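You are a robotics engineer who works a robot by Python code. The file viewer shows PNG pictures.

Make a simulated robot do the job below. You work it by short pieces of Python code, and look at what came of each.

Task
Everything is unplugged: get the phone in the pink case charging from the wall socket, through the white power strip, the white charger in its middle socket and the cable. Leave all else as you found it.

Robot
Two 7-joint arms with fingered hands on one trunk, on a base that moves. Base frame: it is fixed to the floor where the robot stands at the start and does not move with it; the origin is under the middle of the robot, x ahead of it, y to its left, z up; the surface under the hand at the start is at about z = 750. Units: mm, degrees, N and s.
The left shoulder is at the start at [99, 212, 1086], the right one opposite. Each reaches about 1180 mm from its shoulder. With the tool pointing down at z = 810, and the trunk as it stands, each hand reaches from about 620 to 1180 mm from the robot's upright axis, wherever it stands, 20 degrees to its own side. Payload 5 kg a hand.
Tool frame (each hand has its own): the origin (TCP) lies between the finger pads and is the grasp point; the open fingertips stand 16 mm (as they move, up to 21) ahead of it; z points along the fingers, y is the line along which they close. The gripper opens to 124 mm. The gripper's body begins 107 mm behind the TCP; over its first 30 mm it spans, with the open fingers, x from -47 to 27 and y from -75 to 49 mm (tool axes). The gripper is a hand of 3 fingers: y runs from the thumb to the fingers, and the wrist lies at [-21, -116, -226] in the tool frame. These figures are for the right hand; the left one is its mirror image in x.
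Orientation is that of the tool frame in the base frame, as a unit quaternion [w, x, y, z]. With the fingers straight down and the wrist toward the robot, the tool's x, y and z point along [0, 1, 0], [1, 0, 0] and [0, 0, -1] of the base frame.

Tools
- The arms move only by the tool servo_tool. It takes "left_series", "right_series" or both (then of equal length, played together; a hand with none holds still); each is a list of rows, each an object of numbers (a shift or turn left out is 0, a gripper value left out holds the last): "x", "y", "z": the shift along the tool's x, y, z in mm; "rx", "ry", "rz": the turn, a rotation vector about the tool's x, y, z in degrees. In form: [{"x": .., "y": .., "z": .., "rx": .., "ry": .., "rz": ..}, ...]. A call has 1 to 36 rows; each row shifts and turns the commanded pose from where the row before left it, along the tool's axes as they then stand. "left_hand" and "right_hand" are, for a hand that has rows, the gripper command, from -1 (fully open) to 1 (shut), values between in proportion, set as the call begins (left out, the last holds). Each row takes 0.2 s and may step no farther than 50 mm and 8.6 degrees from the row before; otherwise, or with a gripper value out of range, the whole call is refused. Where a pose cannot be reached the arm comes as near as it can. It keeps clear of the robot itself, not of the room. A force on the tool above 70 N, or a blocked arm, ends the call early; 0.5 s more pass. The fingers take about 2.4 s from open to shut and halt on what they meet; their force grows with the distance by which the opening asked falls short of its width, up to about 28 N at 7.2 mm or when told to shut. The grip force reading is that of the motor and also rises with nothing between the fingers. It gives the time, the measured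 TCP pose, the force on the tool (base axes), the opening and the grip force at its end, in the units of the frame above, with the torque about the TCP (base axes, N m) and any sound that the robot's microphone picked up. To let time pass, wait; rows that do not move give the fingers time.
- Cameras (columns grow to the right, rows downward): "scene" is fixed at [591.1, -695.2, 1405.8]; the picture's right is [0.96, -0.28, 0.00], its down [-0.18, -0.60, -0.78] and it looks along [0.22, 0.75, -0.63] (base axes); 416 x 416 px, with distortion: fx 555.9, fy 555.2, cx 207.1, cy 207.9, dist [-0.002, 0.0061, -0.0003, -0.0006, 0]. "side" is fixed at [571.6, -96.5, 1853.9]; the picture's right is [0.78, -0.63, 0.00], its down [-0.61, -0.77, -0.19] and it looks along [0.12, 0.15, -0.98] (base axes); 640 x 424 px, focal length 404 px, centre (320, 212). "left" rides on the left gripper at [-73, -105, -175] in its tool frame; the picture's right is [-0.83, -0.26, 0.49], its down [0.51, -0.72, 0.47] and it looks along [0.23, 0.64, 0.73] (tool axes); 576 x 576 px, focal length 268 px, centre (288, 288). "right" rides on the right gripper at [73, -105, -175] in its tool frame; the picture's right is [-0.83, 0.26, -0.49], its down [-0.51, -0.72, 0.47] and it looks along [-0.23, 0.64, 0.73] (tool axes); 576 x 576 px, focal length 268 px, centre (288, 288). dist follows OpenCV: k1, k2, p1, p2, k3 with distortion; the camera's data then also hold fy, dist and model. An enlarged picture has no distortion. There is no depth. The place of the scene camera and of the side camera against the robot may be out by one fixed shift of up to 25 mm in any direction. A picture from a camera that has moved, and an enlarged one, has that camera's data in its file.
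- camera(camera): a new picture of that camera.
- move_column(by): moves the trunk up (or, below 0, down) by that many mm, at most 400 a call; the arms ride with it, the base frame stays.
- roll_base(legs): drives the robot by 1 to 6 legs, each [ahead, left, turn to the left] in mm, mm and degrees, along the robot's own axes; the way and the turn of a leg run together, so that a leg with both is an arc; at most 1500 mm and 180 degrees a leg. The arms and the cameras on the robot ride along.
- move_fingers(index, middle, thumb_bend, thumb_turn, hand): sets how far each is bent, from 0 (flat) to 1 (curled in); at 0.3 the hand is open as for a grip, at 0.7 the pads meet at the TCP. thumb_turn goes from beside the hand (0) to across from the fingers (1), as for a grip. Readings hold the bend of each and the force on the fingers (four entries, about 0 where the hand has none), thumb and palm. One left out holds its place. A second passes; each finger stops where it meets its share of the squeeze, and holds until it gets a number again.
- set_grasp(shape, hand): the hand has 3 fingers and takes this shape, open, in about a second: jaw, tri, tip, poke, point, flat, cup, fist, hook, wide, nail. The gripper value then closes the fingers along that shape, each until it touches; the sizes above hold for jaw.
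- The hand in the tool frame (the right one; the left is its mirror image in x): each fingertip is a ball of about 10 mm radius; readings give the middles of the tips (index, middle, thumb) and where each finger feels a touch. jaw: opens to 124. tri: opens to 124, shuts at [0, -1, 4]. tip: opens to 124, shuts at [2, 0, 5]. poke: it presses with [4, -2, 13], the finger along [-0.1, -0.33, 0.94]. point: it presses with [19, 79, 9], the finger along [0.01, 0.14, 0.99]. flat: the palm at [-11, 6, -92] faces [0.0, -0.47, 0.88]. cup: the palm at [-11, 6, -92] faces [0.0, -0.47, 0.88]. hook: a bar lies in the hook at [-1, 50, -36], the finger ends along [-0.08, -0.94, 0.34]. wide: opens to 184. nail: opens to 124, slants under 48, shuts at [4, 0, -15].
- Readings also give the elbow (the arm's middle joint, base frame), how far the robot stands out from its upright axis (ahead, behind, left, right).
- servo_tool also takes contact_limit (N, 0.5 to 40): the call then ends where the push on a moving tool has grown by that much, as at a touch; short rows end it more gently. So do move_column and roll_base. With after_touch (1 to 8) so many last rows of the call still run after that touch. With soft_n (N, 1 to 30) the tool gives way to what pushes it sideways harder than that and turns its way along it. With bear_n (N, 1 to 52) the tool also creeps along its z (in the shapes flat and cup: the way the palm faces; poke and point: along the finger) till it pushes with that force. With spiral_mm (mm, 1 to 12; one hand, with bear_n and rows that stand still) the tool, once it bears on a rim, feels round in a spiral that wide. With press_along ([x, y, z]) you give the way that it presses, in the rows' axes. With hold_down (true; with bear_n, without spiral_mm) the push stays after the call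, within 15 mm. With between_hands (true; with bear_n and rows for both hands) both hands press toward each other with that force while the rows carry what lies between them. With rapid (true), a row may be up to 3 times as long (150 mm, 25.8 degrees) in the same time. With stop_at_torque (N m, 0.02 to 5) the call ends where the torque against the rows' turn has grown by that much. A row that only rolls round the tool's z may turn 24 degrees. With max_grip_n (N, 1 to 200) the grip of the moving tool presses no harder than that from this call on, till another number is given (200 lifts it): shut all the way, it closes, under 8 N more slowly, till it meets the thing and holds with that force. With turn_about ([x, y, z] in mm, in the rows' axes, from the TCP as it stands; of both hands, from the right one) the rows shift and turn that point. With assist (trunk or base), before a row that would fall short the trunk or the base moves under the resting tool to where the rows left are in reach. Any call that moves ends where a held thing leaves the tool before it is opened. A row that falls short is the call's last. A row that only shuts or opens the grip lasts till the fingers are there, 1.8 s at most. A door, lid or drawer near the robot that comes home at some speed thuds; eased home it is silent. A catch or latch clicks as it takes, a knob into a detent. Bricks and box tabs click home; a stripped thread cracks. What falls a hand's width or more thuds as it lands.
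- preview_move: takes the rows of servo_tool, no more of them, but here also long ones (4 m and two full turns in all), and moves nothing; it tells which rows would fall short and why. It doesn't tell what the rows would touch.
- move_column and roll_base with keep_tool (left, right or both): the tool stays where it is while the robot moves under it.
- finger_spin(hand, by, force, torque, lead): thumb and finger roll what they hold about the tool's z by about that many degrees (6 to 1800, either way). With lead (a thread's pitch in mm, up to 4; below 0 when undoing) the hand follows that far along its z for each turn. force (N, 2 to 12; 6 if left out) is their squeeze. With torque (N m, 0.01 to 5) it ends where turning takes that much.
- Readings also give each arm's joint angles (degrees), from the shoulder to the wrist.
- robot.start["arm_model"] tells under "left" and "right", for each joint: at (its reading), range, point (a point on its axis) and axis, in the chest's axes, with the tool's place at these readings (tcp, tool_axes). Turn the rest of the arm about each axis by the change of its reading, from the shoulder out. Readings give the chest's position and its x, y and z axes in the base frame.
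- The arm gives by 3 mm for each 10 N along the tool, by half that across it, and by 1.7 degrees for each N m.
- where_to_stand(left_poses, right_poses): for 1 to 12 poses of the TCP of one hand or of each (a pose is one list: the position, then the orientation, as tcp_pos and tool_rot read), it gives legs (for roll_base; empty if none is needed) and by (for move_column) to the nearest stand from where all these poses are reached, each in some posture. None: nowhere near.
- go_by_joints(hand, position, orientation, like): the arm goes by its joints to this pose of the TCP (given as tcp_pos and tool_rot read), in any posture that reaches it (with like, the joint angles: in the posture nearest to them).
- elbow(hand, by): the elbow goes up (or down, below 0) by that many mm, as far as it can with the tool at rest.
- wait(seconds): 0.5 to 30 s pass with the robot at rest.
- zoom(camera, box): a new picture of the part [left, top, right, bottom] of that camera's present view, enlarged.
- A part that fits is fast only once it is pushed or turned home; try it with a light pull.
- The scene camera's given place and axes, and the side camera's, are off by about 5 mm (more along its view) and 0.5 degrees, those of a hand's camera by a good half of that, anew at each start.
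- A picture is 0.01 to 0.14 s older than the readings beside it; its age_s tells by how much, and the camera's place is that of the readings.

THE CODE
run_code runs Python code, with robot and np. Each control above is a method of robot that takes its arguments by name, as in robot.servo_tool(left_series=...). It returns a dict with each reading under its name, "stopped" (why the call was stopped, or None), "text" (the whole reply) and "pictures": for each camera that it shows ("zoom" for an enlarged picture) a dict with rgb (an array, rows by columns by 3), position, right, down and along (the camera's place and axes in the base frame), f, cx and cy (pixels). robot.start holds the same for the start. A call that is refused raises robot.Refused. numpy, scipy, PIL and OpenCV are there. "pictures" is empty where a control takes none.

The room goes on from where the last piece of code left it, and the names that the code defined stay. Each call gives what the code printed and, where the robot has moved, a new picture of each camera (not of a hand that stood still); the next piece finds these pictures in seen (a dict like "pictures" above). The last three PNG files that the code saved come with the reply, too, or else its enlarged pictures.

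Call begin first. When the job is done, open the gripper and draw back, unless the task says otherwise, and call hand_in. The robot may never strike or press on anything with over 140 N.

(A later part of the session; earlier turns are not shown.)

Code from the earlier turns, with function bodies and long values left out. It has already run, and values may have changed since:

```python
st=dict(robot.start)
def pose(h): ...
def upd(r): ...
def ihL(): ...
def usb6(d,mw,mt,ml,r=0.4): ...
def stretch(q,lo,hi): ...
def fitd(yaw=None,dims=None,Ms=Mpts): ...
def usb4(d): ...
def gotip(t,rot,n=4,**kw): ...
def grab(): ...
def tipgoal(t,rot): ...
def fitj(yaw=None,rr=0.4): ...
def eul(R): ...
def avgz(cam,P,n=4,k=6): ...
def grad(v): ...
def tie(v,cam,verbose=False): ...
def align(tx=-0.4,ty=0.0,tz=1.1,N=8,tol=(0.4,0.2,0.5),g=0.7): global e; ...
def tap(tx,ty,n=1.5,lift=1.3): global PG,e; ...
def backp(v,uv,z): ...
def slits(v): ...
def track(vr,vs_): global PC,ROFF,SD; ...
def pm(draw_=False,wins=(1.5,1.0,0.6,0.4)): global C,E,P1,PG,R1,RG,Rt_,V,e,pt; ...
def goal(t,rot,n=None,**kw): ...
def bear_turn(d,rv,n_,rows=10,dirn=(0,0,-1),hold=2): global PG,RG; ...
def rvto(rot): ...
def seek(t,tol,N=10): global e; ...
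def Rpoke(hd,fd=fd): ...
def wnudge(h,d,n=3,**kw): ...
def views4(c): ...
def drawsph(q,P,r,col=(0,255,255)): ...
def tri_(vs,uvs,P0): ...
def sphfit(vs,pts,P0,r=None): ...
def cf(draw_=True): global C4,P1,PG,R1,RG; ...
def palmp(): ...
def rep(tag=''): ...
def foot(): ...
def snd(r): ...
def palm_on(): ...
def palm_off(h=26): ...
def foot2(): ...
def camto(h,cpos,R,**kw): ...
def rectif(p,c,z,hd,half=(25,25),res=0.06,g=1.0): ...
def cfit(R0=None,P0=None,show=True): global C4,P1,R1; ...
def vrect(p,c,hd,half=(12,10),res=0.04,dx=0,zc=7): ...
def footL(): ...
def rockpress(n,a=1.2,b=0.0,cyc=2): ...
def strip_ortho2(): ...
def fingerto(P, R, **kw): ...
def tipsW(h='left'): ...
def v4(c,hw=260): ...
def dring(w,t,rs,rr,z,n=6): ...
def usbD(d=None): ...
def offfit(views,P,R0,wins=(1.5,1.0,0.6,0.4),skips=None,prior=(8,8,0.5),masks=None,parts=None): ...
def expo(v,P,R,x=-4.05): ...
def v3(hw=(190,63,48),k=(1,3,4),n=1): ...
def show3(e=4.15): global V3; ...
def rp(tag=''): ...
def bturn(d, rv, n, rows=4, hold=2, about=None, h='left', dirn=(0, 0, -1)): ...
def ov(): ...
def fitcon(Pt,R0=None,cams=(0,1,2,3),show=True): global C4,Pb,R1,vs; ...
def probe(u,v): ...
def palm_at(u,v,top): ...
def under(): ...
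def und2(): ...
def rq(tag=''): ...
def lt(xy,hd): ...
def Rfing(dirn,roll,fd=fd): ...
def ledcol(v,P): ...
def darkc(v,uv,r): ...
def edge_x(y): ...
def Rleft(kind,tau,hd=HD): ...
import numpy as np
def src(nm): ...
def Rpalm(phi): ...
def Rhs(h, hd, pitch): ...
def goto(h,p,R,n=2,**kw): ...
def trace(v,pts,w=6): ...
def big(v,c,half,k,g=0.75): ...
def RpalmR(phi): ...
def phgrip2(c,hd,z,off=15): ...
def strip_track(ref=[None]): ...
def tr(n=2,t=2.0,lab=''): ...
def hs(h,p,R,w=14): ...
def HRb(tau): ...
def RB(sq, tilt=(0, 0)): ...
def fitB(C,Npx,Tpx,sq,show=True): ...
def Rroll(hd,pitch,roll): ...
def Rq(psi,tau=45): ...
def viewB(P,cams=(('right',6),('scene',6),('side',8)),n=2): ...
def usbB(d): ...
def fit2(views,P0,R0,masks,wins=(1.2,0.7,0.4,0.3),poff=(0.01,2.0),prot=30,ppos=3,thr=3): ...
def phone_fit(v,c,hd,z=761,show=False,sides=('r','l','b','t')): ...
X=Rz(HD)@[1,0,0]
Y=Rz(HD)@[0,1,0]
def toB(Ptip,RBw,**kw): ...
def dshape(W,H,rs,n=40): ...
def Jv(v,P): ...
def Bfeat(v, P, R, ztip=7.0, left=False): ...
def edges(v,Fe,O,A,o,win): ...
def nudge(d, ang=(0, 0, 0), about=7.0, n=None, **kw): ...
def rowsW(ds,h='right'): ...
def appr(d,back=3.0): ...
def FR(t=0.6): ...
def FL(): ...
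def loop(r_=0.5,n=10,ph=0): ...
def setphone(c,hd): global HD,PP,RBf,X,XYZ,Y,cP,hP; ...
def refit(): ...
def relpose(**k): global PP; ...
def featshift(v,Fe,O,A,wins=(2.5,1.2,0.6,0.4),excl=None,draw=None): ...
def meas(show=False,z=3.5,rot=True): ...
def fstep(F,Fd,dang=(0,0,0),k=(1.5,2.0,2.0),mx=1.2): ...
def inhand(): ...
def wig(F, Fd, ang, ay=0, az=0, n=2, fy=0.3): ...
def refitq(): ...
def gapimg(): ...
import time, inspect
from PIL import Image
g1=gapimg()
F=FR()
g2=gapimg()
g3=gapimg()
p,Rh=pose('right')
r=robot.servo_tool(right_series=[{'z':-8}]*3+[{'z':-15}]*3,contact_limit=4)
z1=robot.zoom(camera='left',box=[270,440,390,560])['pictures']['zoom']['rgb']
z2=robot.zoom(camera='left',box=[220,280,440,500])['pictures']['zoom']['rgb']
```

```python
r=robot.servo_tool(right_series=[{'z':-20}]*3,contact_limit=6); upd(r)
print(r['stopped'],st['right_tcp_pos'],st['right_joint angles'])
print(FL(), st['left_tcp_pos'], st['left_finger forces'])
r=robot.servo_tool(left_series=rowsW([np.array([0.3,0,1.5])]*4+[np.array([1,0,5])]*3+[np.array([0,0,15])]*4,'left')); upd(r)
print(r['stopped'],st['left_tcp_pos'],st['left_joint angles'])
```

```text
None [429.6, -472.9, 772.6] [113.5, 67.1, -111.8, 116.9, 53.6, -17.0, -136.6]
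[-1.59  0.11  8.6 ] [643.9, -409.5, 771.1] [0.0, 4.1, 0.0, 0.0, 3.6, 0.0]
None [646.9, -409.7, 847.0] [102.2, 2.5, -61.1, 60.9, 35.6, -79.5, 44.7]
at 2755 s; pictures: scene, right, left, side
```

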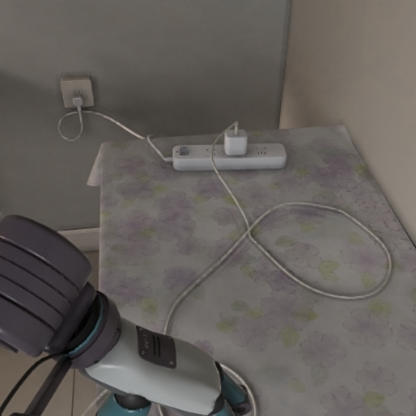

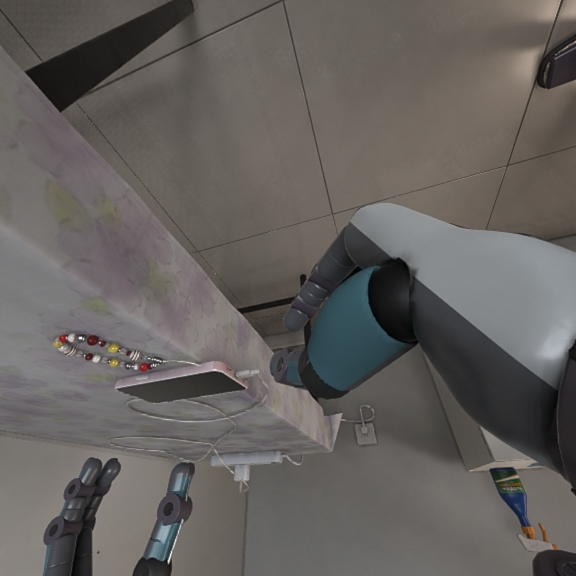

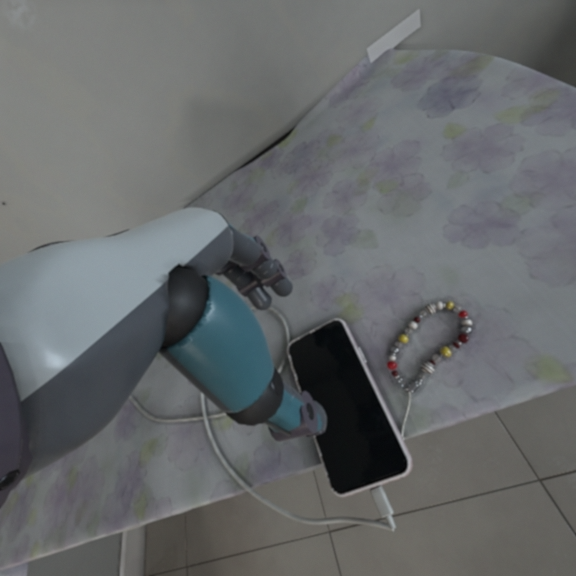

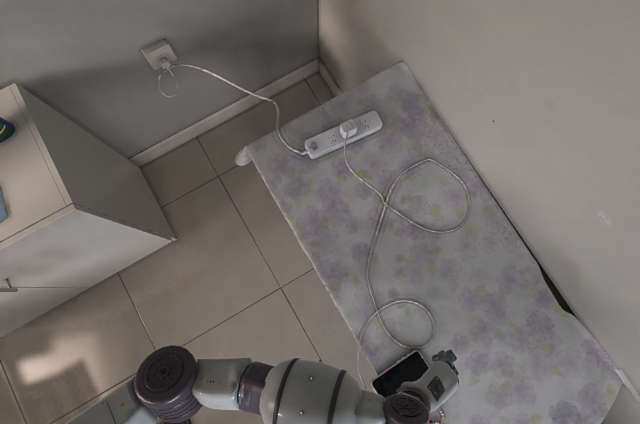

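```python
def zz(cam,box,g=1.0):
    a=robot.zoom(camera=cam,box=box)['pictures']['zoom']['rgb']
    return a
a=zz('scene',[45,60,115,130]); b=zz('scene',[160,120,230,190]); c=zz('scene',[205,105,275,175])
print(a.shape)
d=zz('right',[335,395,395,455]); e=zz('side',[290,110,390,176]); f=zz('side',[125,30,200,80])
def rs(a,h): 
    im=Image.fromarray(a); return np.asarray(im.resize((int(im.width*h/im.height),h),Image.LANCZOS))
Image.fromarray(np.hstack([rs(a,600),rs(b,600),rs(c,600)])).save('a.png')
Image.fromarray(np.hstack([rs(d,460),rs(e,460),rs(f,460)])).save('b.png')
```

```text
(416, 416, 3)
at 2755 s; pictures: a.png, b.png
```

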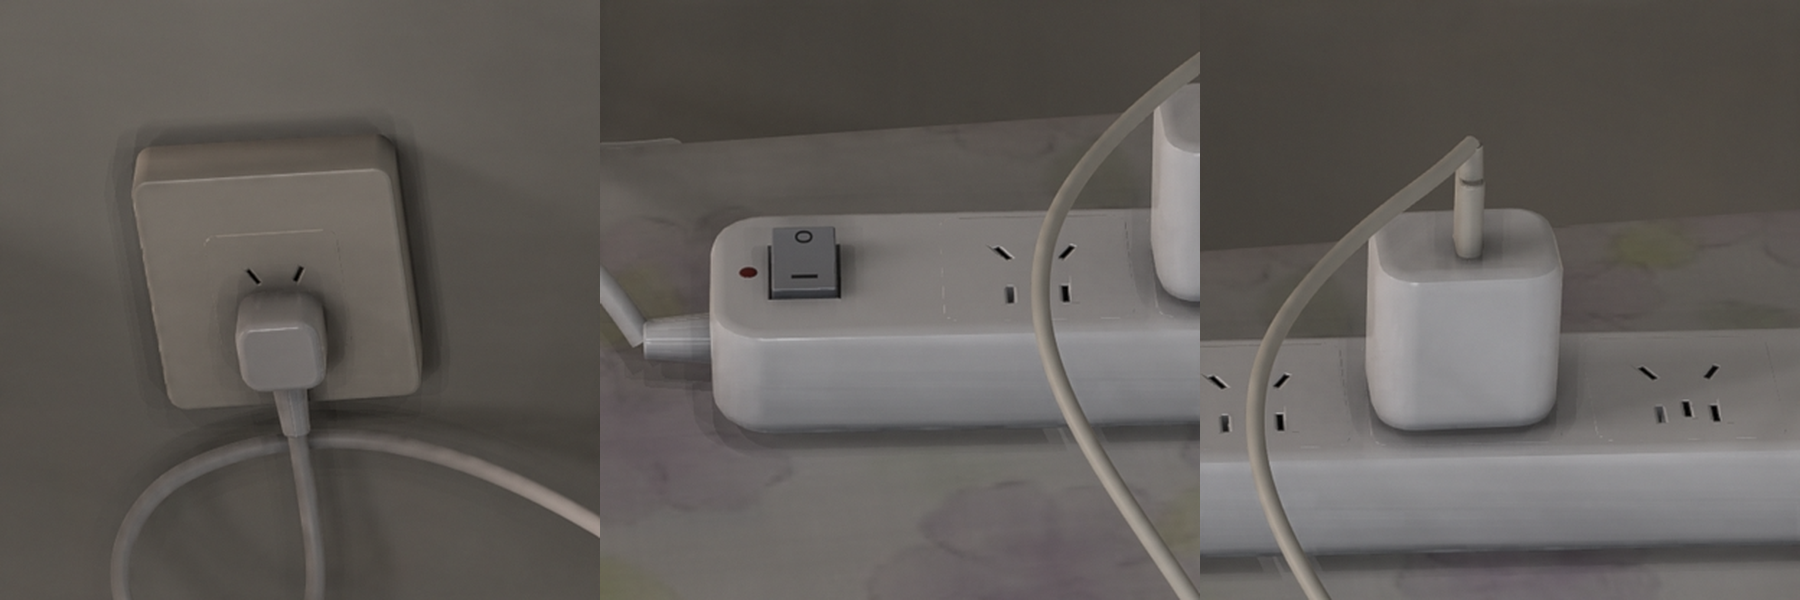

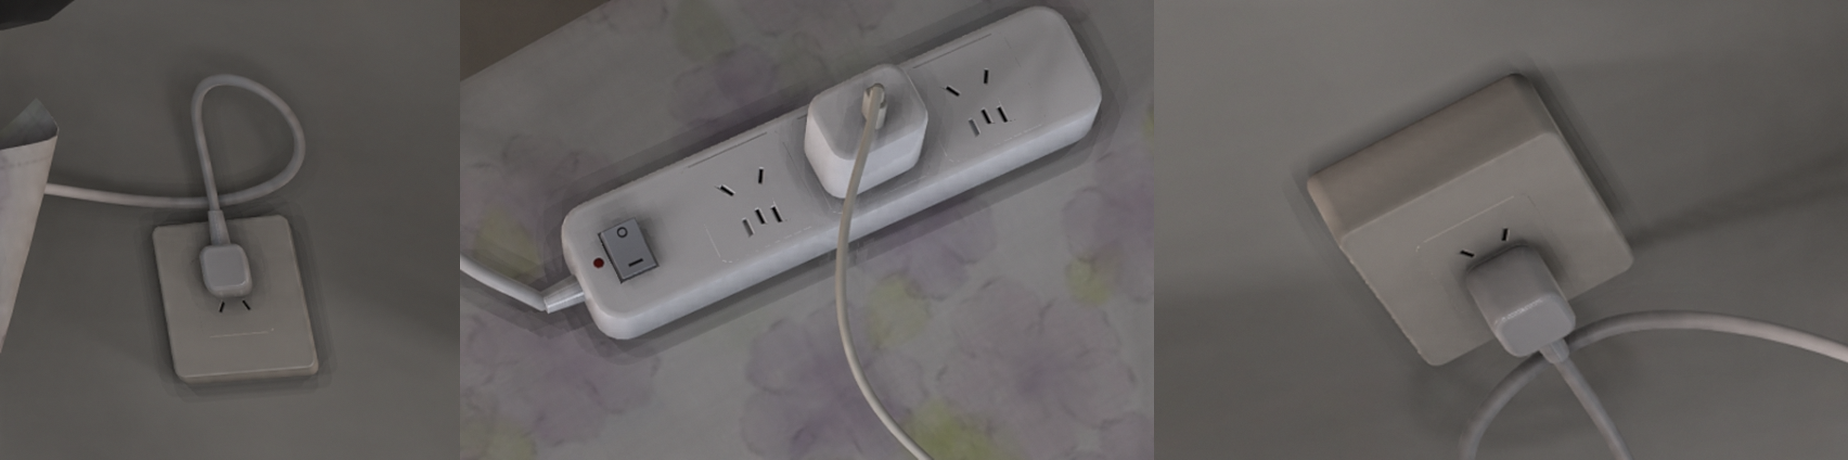

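```python
import types,os
fs=[(k,v) for k,v in globals().items() if isinstance(v,types.FunctionType) and v.__module__==wig.__module__]
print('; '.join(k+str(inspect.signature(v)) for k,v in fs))
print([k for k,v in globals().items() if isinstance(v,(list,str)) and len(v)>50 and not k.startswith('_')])
fl=sorted(os.listdir('.'),key=lambda f:os.path.getmtime(f)); print(len(fl),fl)
print(phgrip2(np.array([619,-405]),-6.4,767.5,off=18))
```

```text
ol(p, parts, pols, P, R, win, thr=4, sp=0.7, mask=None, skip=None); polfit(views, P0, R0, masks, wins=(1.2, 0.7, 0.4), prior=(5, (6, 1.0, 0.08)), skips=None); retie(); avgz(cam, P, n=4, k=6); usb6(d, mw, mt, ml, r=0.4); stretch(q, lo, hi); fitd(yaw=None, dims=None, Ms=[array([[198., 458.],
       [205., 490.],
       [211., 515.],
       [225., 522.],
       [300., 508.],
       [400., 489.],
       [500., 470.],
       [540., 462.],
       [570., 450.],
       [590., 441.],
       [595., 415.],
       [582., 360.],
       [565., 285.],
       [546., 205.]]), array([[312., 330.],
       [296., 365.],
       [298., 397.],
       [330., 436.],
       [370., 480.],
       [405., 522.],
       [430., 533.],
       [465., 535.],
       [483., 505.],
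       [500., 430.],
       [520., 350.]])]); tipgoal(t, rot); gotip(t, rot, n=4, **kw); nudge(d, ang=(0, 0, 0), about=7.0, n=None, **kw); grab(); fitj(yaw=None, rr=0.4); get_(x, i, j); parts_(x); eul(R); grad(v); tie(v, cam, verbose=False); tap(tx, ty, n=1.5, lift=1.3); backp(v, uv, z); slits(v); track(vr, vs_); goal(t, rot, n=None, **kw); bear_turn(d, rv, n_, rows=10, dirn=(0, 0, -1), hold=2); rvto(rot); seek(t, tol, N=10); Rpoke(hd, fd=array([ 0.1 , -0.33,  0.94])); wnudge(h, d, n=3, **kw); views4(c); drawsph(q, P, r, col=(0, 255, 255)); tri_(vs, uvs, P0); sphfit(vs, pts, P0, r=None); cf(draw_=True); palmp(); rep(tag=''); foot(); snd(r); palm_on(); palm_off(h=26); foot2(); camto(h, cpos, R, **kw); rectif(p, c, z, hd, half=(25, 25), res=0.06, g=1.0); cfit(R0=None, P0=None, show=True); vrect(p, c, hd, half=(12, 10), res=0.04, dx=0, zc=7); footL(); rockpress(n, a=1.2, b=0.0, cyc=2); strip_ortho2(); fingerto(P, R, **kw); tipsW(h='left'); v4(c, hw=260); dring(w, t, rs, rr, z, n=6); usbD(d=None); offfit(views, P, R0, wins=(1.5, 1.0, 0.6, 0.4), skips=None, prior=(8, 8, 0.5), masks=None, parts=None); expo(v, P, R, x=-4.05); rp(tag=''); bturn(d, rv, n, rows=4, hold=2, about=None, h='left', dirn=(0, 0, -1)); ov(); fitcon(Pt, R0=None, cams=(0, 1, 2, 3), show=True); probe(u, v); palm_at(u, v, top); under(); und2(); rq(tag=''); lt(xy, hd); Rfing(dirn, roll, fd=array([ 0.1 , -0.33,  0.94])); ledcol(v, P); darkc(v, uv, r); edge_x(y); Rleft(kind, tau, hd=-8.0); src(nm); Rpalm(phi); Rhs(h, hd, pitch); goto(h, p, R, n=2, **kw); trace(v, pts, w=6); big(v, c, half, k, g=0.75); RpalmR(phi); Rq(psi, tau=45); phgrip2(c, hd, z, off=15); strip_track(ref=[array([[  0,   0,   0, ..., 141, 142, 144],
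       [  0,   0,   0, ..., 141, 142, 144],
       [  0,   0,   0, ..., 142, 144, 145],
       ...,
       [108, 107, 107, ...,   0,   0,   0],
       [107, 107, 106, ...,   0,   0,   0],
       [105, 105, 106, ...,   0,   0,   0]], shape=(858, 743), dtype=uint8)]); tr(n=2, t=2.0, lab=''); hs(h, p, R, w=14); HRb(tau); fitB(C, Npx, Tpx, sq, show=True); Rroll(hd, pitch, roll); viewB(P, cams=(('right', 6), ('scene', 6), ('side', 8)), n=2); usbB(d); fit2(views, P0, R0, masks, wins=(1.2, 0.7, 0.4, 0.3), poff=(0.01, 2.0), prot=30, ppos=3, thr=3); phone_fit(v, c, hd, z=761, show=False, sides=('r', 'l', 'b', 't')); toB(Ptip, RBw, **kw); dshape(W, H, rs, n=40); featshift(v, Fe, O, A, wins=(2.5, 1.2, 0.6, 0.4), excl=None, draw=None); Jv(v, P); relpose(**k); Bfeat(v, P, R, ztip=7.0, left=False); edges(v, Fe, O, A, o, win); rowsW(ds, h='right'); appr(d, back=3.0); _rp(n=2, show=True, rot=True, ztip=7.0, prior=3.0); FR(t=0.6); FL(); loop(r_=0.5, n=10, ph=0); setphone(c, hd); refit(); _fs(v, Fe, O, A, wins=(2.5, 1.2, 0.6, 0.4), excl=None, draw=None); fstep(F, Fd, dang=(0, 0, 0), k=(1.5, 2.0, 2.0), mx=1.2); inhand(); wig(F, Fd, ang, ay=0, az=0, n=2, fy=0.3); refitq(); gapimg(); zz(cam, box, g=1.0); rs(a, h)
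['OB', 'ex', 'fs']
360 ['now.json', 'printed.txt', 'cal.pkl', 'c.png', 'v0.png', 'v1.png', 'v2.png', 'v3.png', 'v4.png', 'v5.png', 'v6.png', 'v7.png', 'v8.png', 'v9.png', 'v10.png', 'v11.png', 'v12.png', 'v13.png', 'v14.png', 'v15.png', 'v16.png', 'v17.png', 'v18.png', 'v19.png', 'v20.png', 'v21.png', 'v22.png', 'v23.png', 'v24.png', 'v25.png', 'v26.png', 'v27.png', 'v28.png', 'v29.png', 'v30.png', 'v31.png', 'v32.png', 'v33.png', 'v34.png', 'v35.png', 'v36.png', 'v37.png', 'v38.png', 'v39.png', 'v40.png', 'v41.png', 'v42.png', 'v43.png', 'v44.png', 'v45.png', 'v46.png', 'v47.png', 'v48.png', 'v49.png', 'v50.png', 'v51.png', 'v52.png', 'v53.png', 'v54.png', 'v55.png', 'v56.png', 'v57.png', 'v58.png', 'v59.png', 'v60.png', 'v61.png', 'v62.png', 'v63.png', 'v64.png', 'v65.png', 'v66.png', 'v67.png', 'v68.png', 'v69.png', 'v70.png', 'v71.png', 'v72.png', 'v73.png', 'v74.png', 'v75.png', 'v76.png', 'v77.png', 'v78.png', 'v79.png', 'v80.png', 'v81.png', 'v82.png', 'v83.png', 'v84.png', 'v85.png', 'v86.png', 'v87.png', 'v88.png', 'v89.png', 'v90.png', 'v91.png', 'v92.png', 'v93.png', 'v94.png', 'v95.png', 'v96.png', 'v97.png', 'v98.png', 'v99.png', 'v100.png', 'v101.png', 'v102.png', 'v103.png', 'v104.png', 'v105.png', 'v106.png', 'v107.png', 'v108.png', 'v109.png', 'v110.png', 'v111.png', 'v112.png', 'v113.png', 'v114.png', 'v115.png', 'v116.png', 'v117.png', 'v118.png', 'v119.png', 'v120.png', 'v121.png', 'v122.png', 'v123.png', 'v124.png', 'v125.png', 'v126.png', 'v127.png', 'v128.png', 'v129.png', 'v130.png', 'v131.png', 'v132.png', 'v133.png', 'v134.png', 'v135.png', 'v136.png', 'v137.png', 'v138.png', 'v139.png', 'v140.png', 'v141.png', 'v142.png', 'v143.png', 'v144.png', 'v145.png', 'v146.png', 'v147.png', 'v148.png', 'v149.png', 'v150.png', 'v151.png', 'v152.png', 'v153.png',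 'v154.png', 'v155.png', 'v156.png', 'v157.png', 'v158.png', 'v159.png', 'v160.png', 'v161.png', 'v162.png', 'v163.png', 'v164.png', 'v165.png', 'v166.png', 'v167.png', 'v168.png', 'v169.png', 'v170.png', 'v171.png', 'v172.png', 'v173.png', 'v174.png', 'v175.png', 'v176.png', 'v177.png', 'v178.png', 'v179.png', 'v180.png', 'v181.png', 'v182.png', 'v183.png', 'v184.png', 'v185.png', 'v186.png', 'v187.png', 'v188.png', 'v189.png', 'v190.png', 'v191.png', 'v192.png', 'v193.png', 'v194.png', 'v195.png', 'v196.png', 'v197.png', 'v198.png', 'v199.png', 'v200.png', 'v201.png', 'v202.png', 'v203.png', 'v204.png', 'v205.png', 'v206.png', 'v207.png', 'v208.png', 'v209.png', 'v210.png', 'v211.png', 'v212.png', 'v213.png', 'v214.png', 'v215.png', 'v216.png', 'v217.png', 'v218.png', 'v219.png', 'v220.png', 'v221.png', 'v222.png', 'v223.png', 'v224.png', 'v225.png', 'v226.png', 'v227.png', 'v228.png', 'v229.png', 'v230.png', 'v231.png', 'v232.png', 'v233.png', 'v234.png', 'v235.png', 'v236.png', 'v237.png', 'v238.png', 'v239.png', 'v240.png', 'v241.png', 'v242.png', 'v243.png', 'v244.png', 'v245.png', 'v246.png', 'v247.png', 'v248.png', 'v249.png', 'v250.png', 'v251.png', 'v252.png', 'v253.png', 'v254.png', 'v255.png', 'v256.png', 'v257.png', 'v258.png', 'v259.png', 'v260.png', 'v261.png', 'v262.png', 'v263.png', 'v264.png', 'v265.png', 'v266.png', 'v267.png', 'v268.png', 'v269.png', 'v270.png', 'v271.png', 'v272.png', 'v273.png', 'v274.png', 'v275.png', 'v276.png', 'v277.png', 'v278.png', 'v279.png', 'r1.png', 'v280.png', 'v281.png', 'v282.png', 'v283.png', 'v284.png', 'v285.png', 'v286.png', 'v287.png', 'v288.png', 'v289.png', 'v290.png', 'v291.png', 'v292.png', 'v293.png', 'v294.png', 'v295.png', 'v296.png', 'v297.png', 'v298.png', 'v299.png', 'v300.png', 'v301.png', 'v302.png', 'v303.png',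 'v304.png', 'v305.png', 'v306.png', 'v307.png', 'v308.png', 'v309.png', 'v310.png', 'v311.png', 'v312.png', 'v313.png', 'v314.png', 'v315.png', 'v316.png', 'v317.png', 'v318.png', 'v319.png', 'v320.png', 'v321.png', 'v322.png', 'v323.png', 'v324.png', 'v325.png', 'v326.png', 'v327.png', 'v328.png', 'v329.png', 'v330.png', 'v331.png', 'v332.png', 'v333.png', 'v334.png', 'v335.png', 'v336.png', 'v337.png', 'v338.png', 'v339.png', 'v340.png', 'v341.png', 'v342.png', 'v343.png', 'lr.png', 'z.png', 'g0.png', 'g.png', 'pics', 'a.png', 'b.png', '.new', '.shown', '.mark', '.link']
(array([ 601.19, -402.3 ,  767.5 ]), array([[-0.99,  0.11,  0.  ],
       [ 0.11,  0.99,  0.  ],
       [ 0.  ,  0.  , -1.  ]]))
at 2755 s; pictures: none, as the robot has not moved
```

```python
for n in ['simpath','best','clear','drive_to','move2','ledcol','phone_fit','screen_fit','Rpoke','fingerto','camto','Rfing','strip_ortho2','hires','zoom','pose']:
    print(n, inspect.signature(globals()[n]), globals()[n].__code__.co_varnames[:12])
from PIL import ImageDraw
def sheet(ids,fn,w=240,h=130,nc=8):
    nr=(len(ids)+nc-1)//nc
    S=Image.new('RGB',(w*nc,h*nr))
    d=ImageDraw.Draw(S)
    for i,k in enumerate(ids):
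        im=Image.open(f'v{k}.png').convert('RGB'); im.thumbnail((w-2,h-2))
        S.paste(im,((i%nc)*w,(i//nc)*h)); d.text(((i%nc)*w+2,(i//nc)*h+2),str(k),fill=(255,255,0))
    S.save(fn)
sheet(list(range(0,80)),'s1.png'); sheet(list(range(80,160)),'s2.png'); sheet(list(range(160,240)),'s3.png')
```

```text
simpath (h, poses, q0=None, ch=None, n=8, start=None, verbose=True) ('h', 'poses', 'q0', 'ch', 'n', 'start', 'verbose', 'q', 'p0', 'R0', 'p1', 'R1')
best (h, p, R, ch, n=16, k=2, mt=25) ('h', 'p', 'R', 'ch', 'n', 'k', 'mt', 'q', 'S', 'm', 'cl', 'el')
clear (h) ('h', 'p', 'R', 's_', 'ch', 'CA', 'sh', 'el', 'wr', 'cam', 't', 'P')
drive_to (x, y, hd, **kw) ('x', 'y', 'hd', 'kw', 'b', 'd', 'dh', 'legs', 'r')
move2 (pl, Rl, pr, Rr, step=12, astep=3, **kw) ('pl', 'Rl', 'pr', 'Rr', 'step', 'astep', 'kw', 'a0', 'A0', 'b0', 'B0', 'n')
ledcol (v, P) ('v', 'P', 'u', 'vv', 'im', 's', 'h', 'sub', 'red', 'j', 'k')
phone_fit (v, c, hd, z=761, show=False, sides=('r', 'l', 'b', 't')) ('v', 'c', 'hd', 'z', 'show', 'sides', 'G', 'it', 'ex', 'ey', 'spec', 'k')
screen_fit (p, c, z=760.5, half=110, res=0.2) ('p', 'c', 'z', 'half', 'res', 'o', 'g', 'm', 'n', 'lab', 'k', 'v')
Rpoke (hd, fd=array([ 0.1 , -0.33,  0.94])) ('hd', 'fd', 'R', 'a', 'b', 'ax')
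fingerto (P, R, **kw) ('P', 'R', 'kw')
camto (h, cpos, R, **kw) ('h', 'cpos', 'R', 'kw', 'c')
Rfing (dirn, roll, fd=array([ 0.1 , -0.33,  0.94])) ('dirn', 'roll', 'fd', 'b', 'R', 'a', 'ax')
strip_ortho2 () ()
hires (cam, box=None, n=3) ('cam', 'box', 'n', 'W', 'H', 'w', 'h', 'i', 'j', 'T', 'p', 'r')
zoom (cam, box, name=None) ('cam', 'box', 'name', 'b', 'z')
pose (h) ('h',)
at 2755 s; pictures: s1.png, s2.png, s3.png
```

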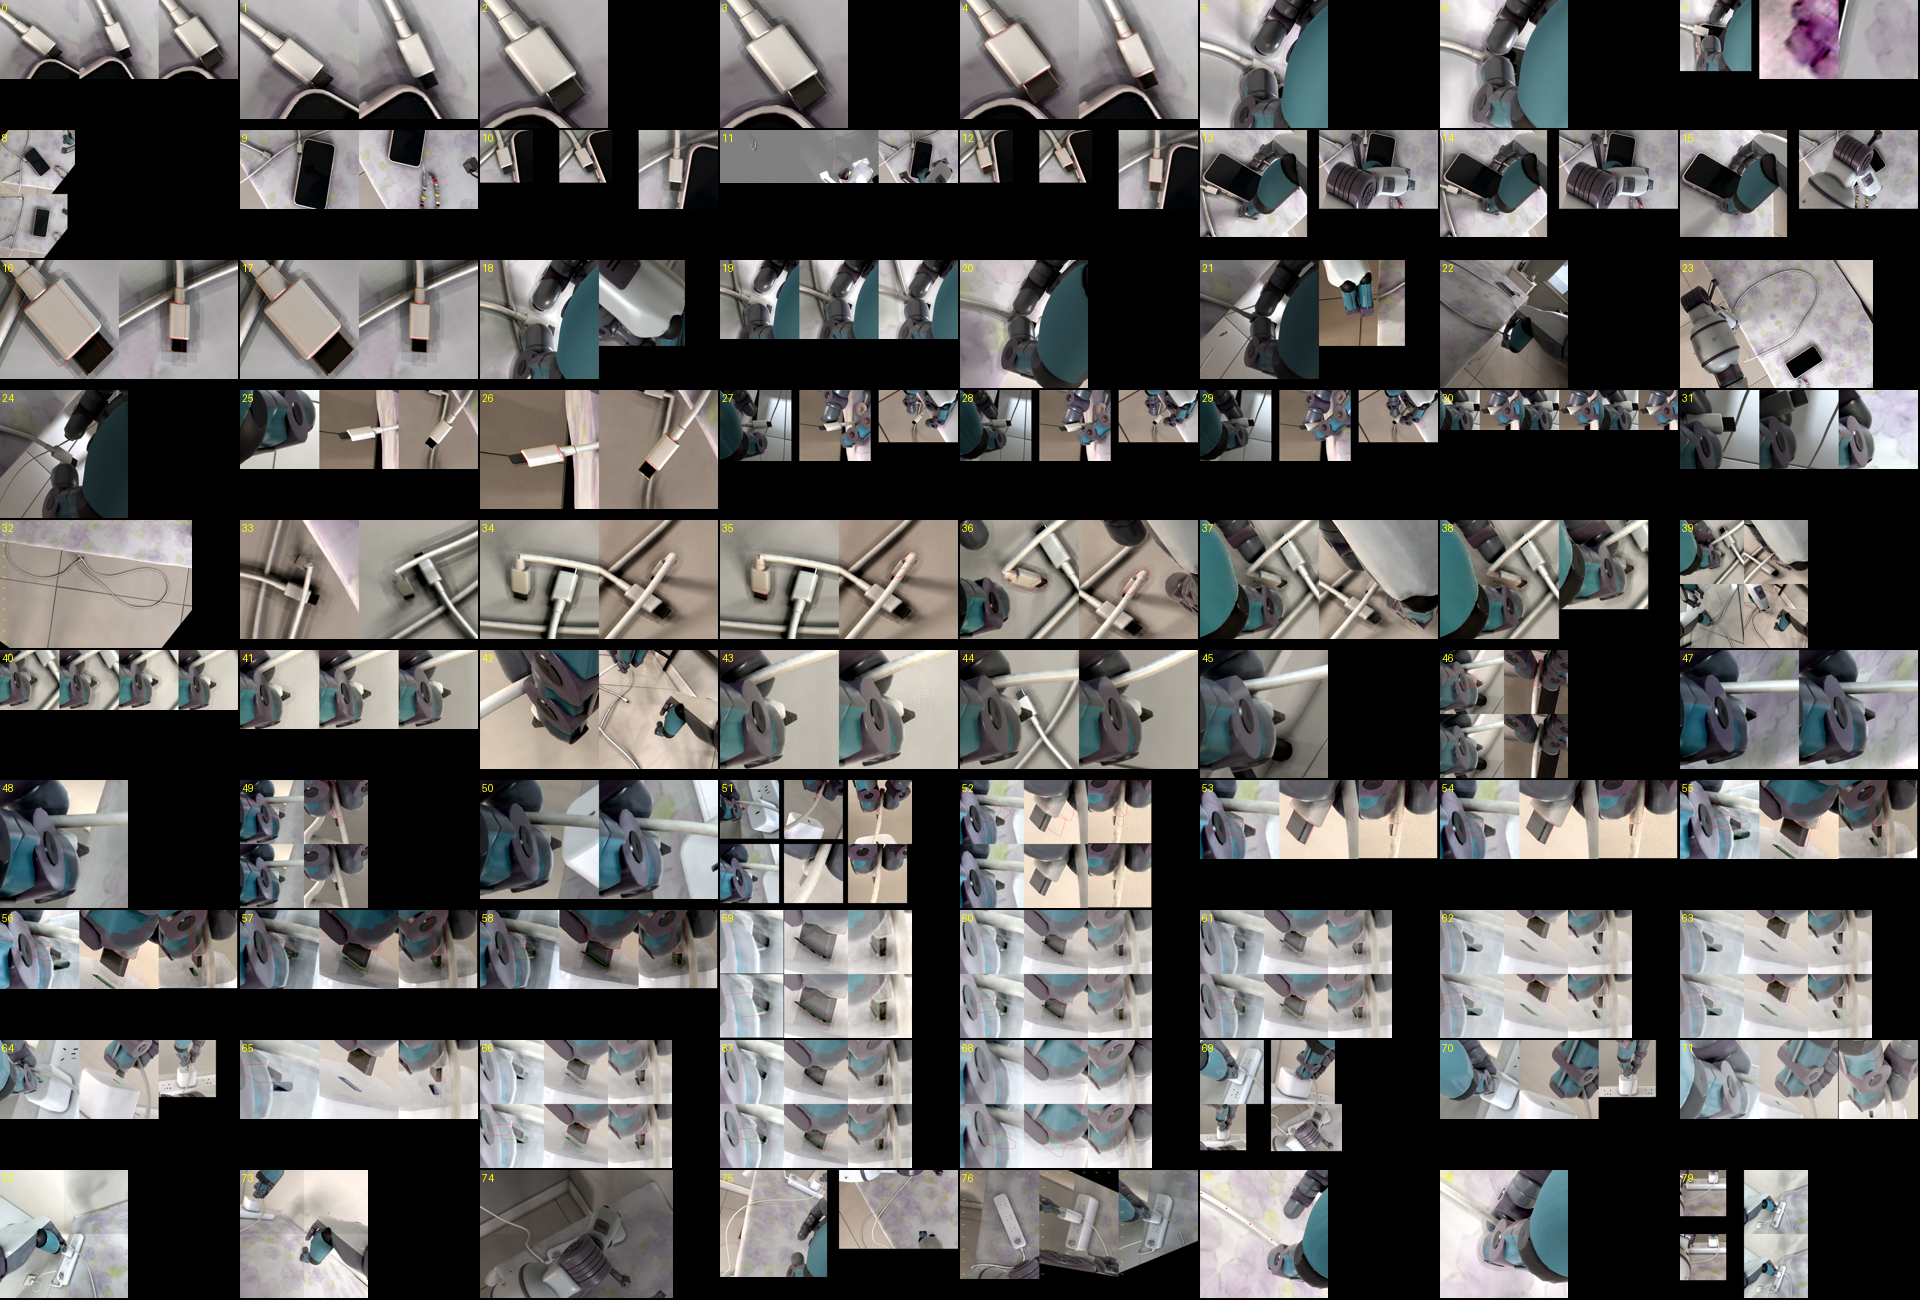

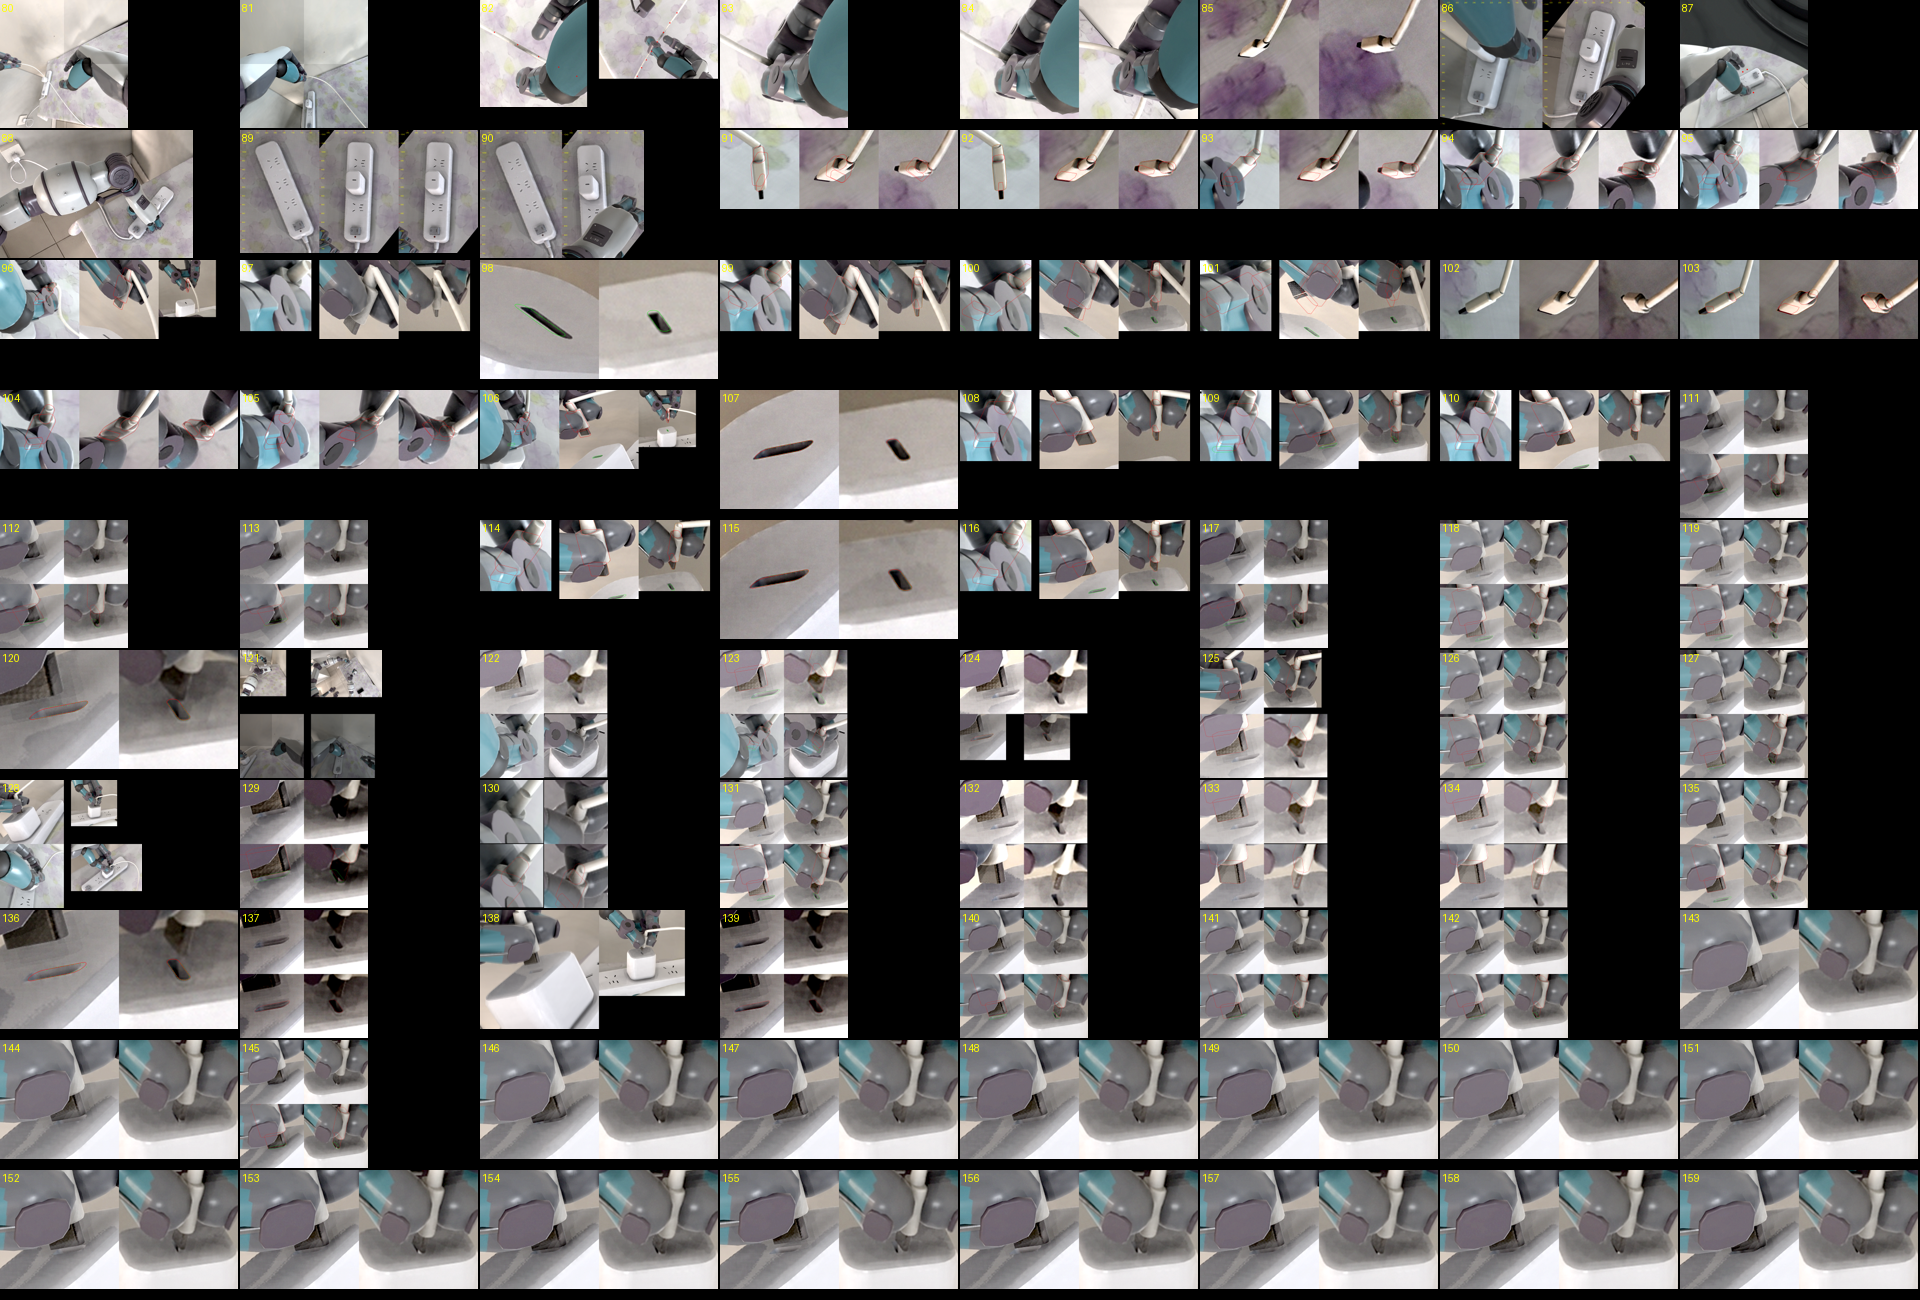

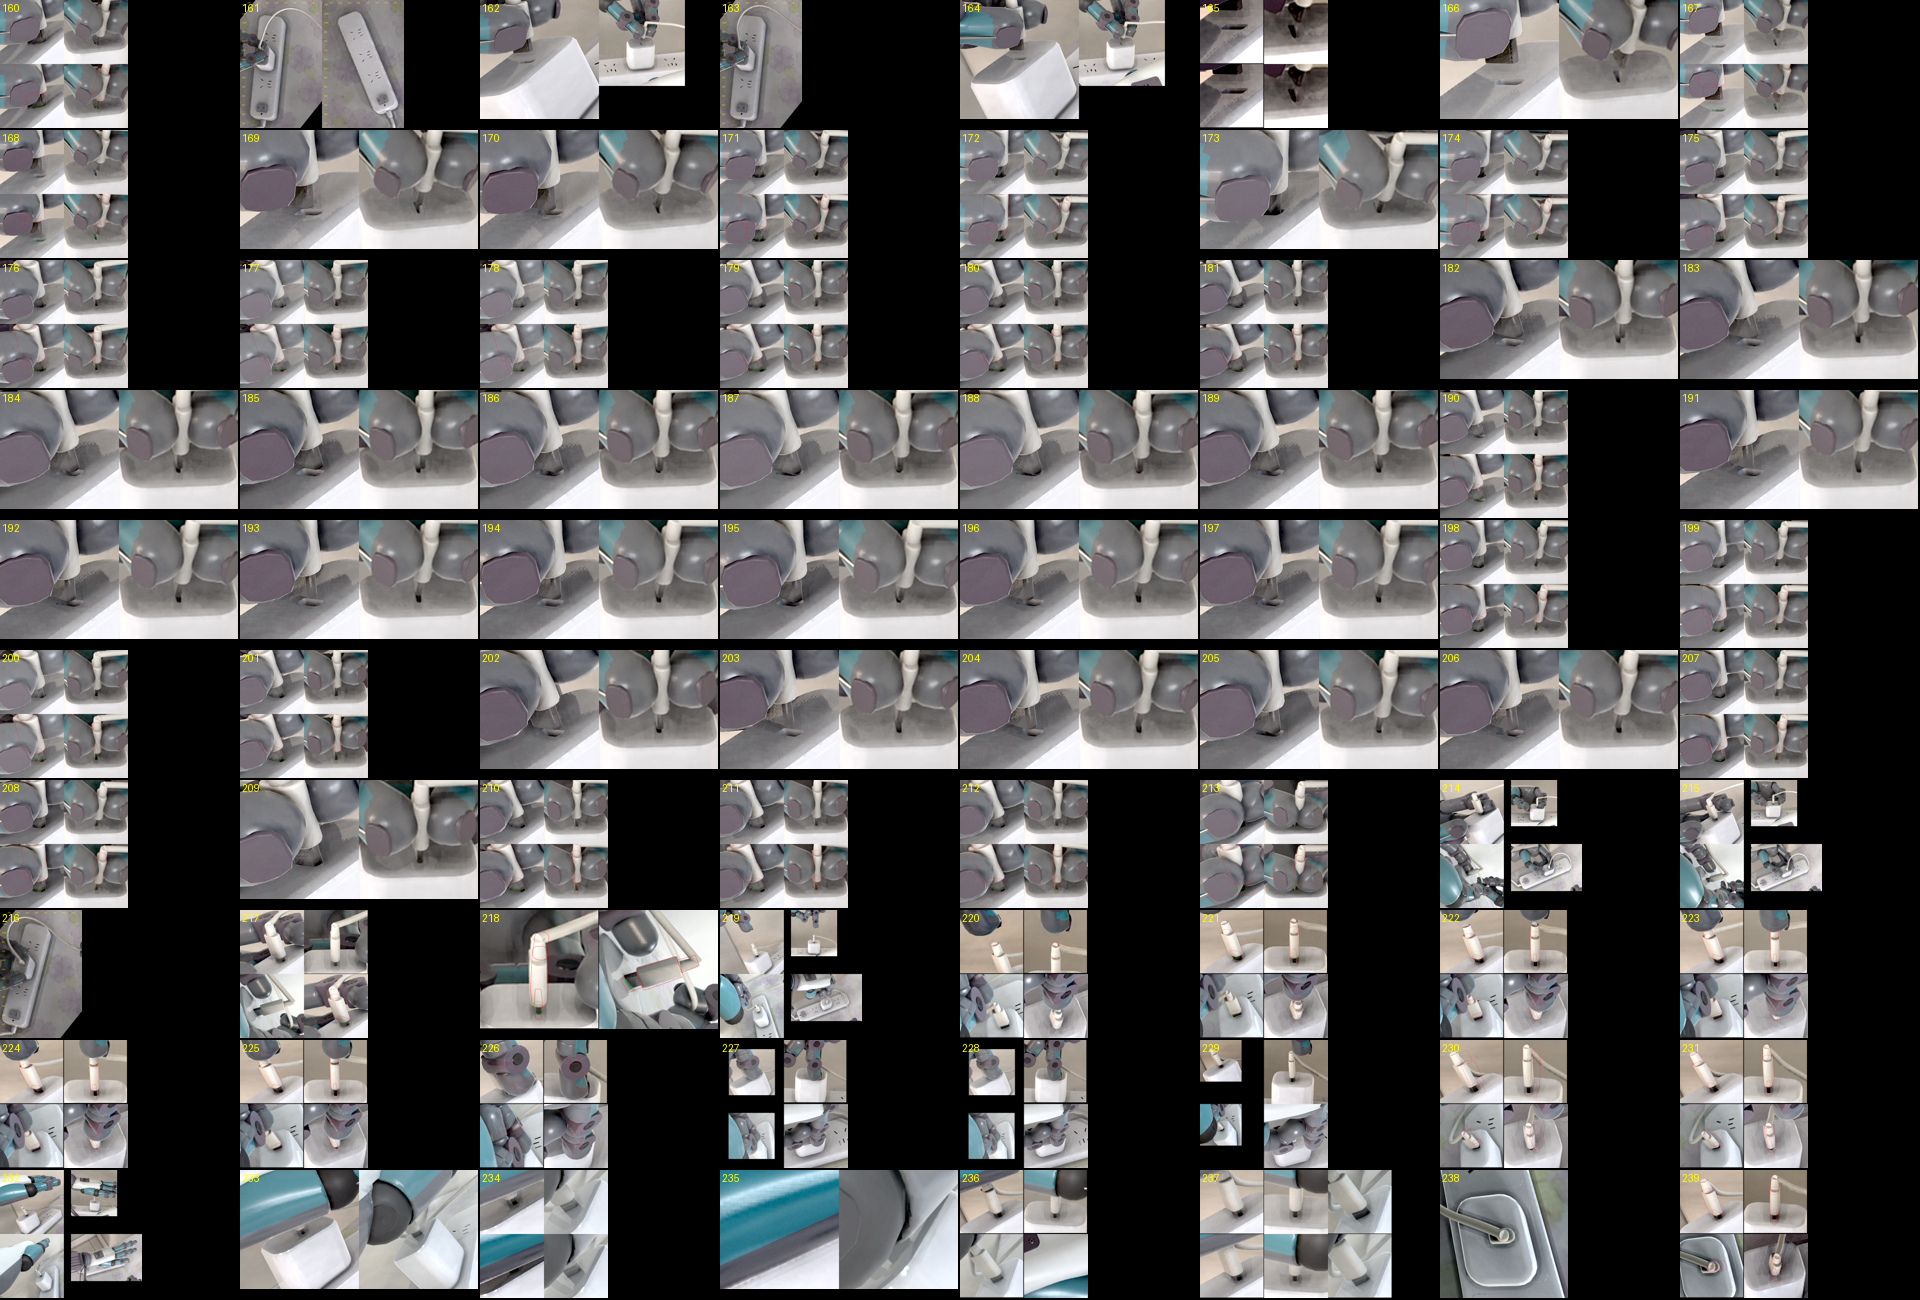

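```python
sheet(list(range(240,304)),'s1.png')
```

```text
at 2755 s; pictures: s1.png
```

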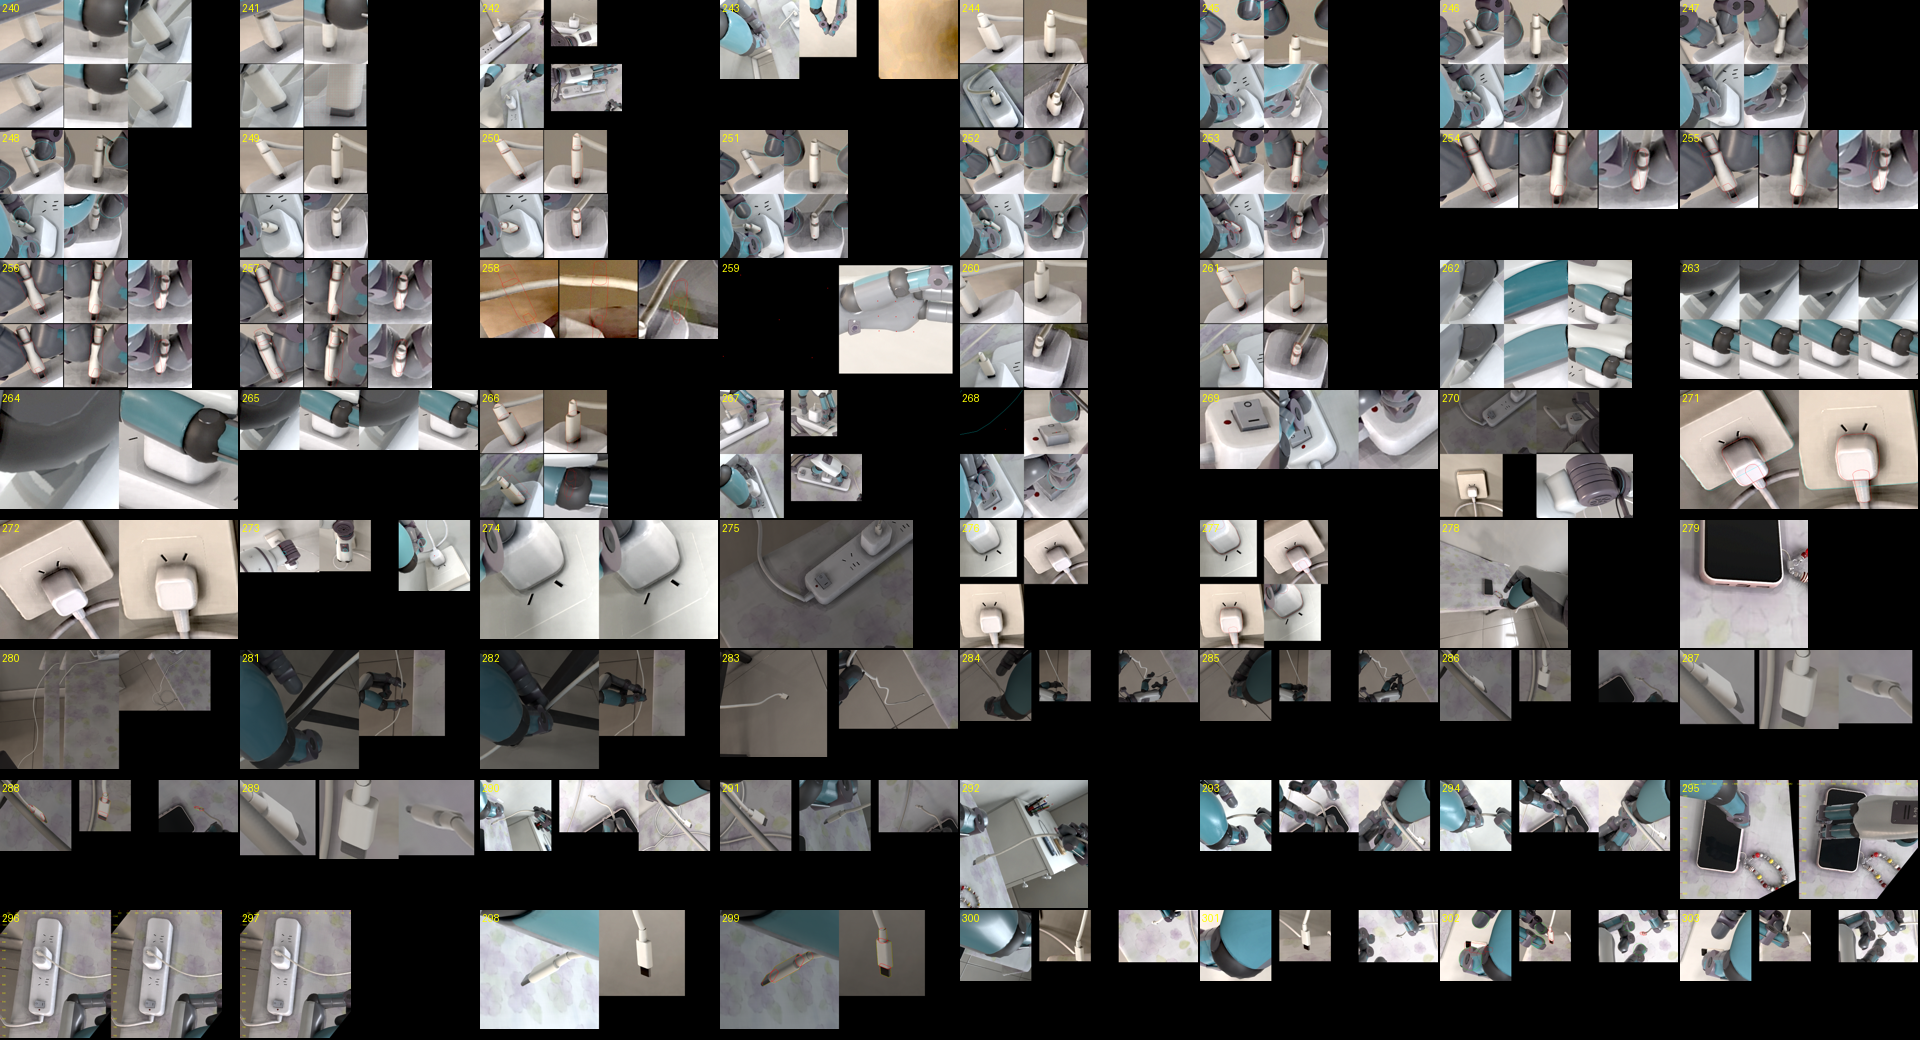

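```python
for i,k in enumerate([268,269,274]):
    Image.open(f'v{k}.png').save(f'o{i}.png')
```

```text
at 2755 s; pictures: o0.png, o1.png, o2.png
```

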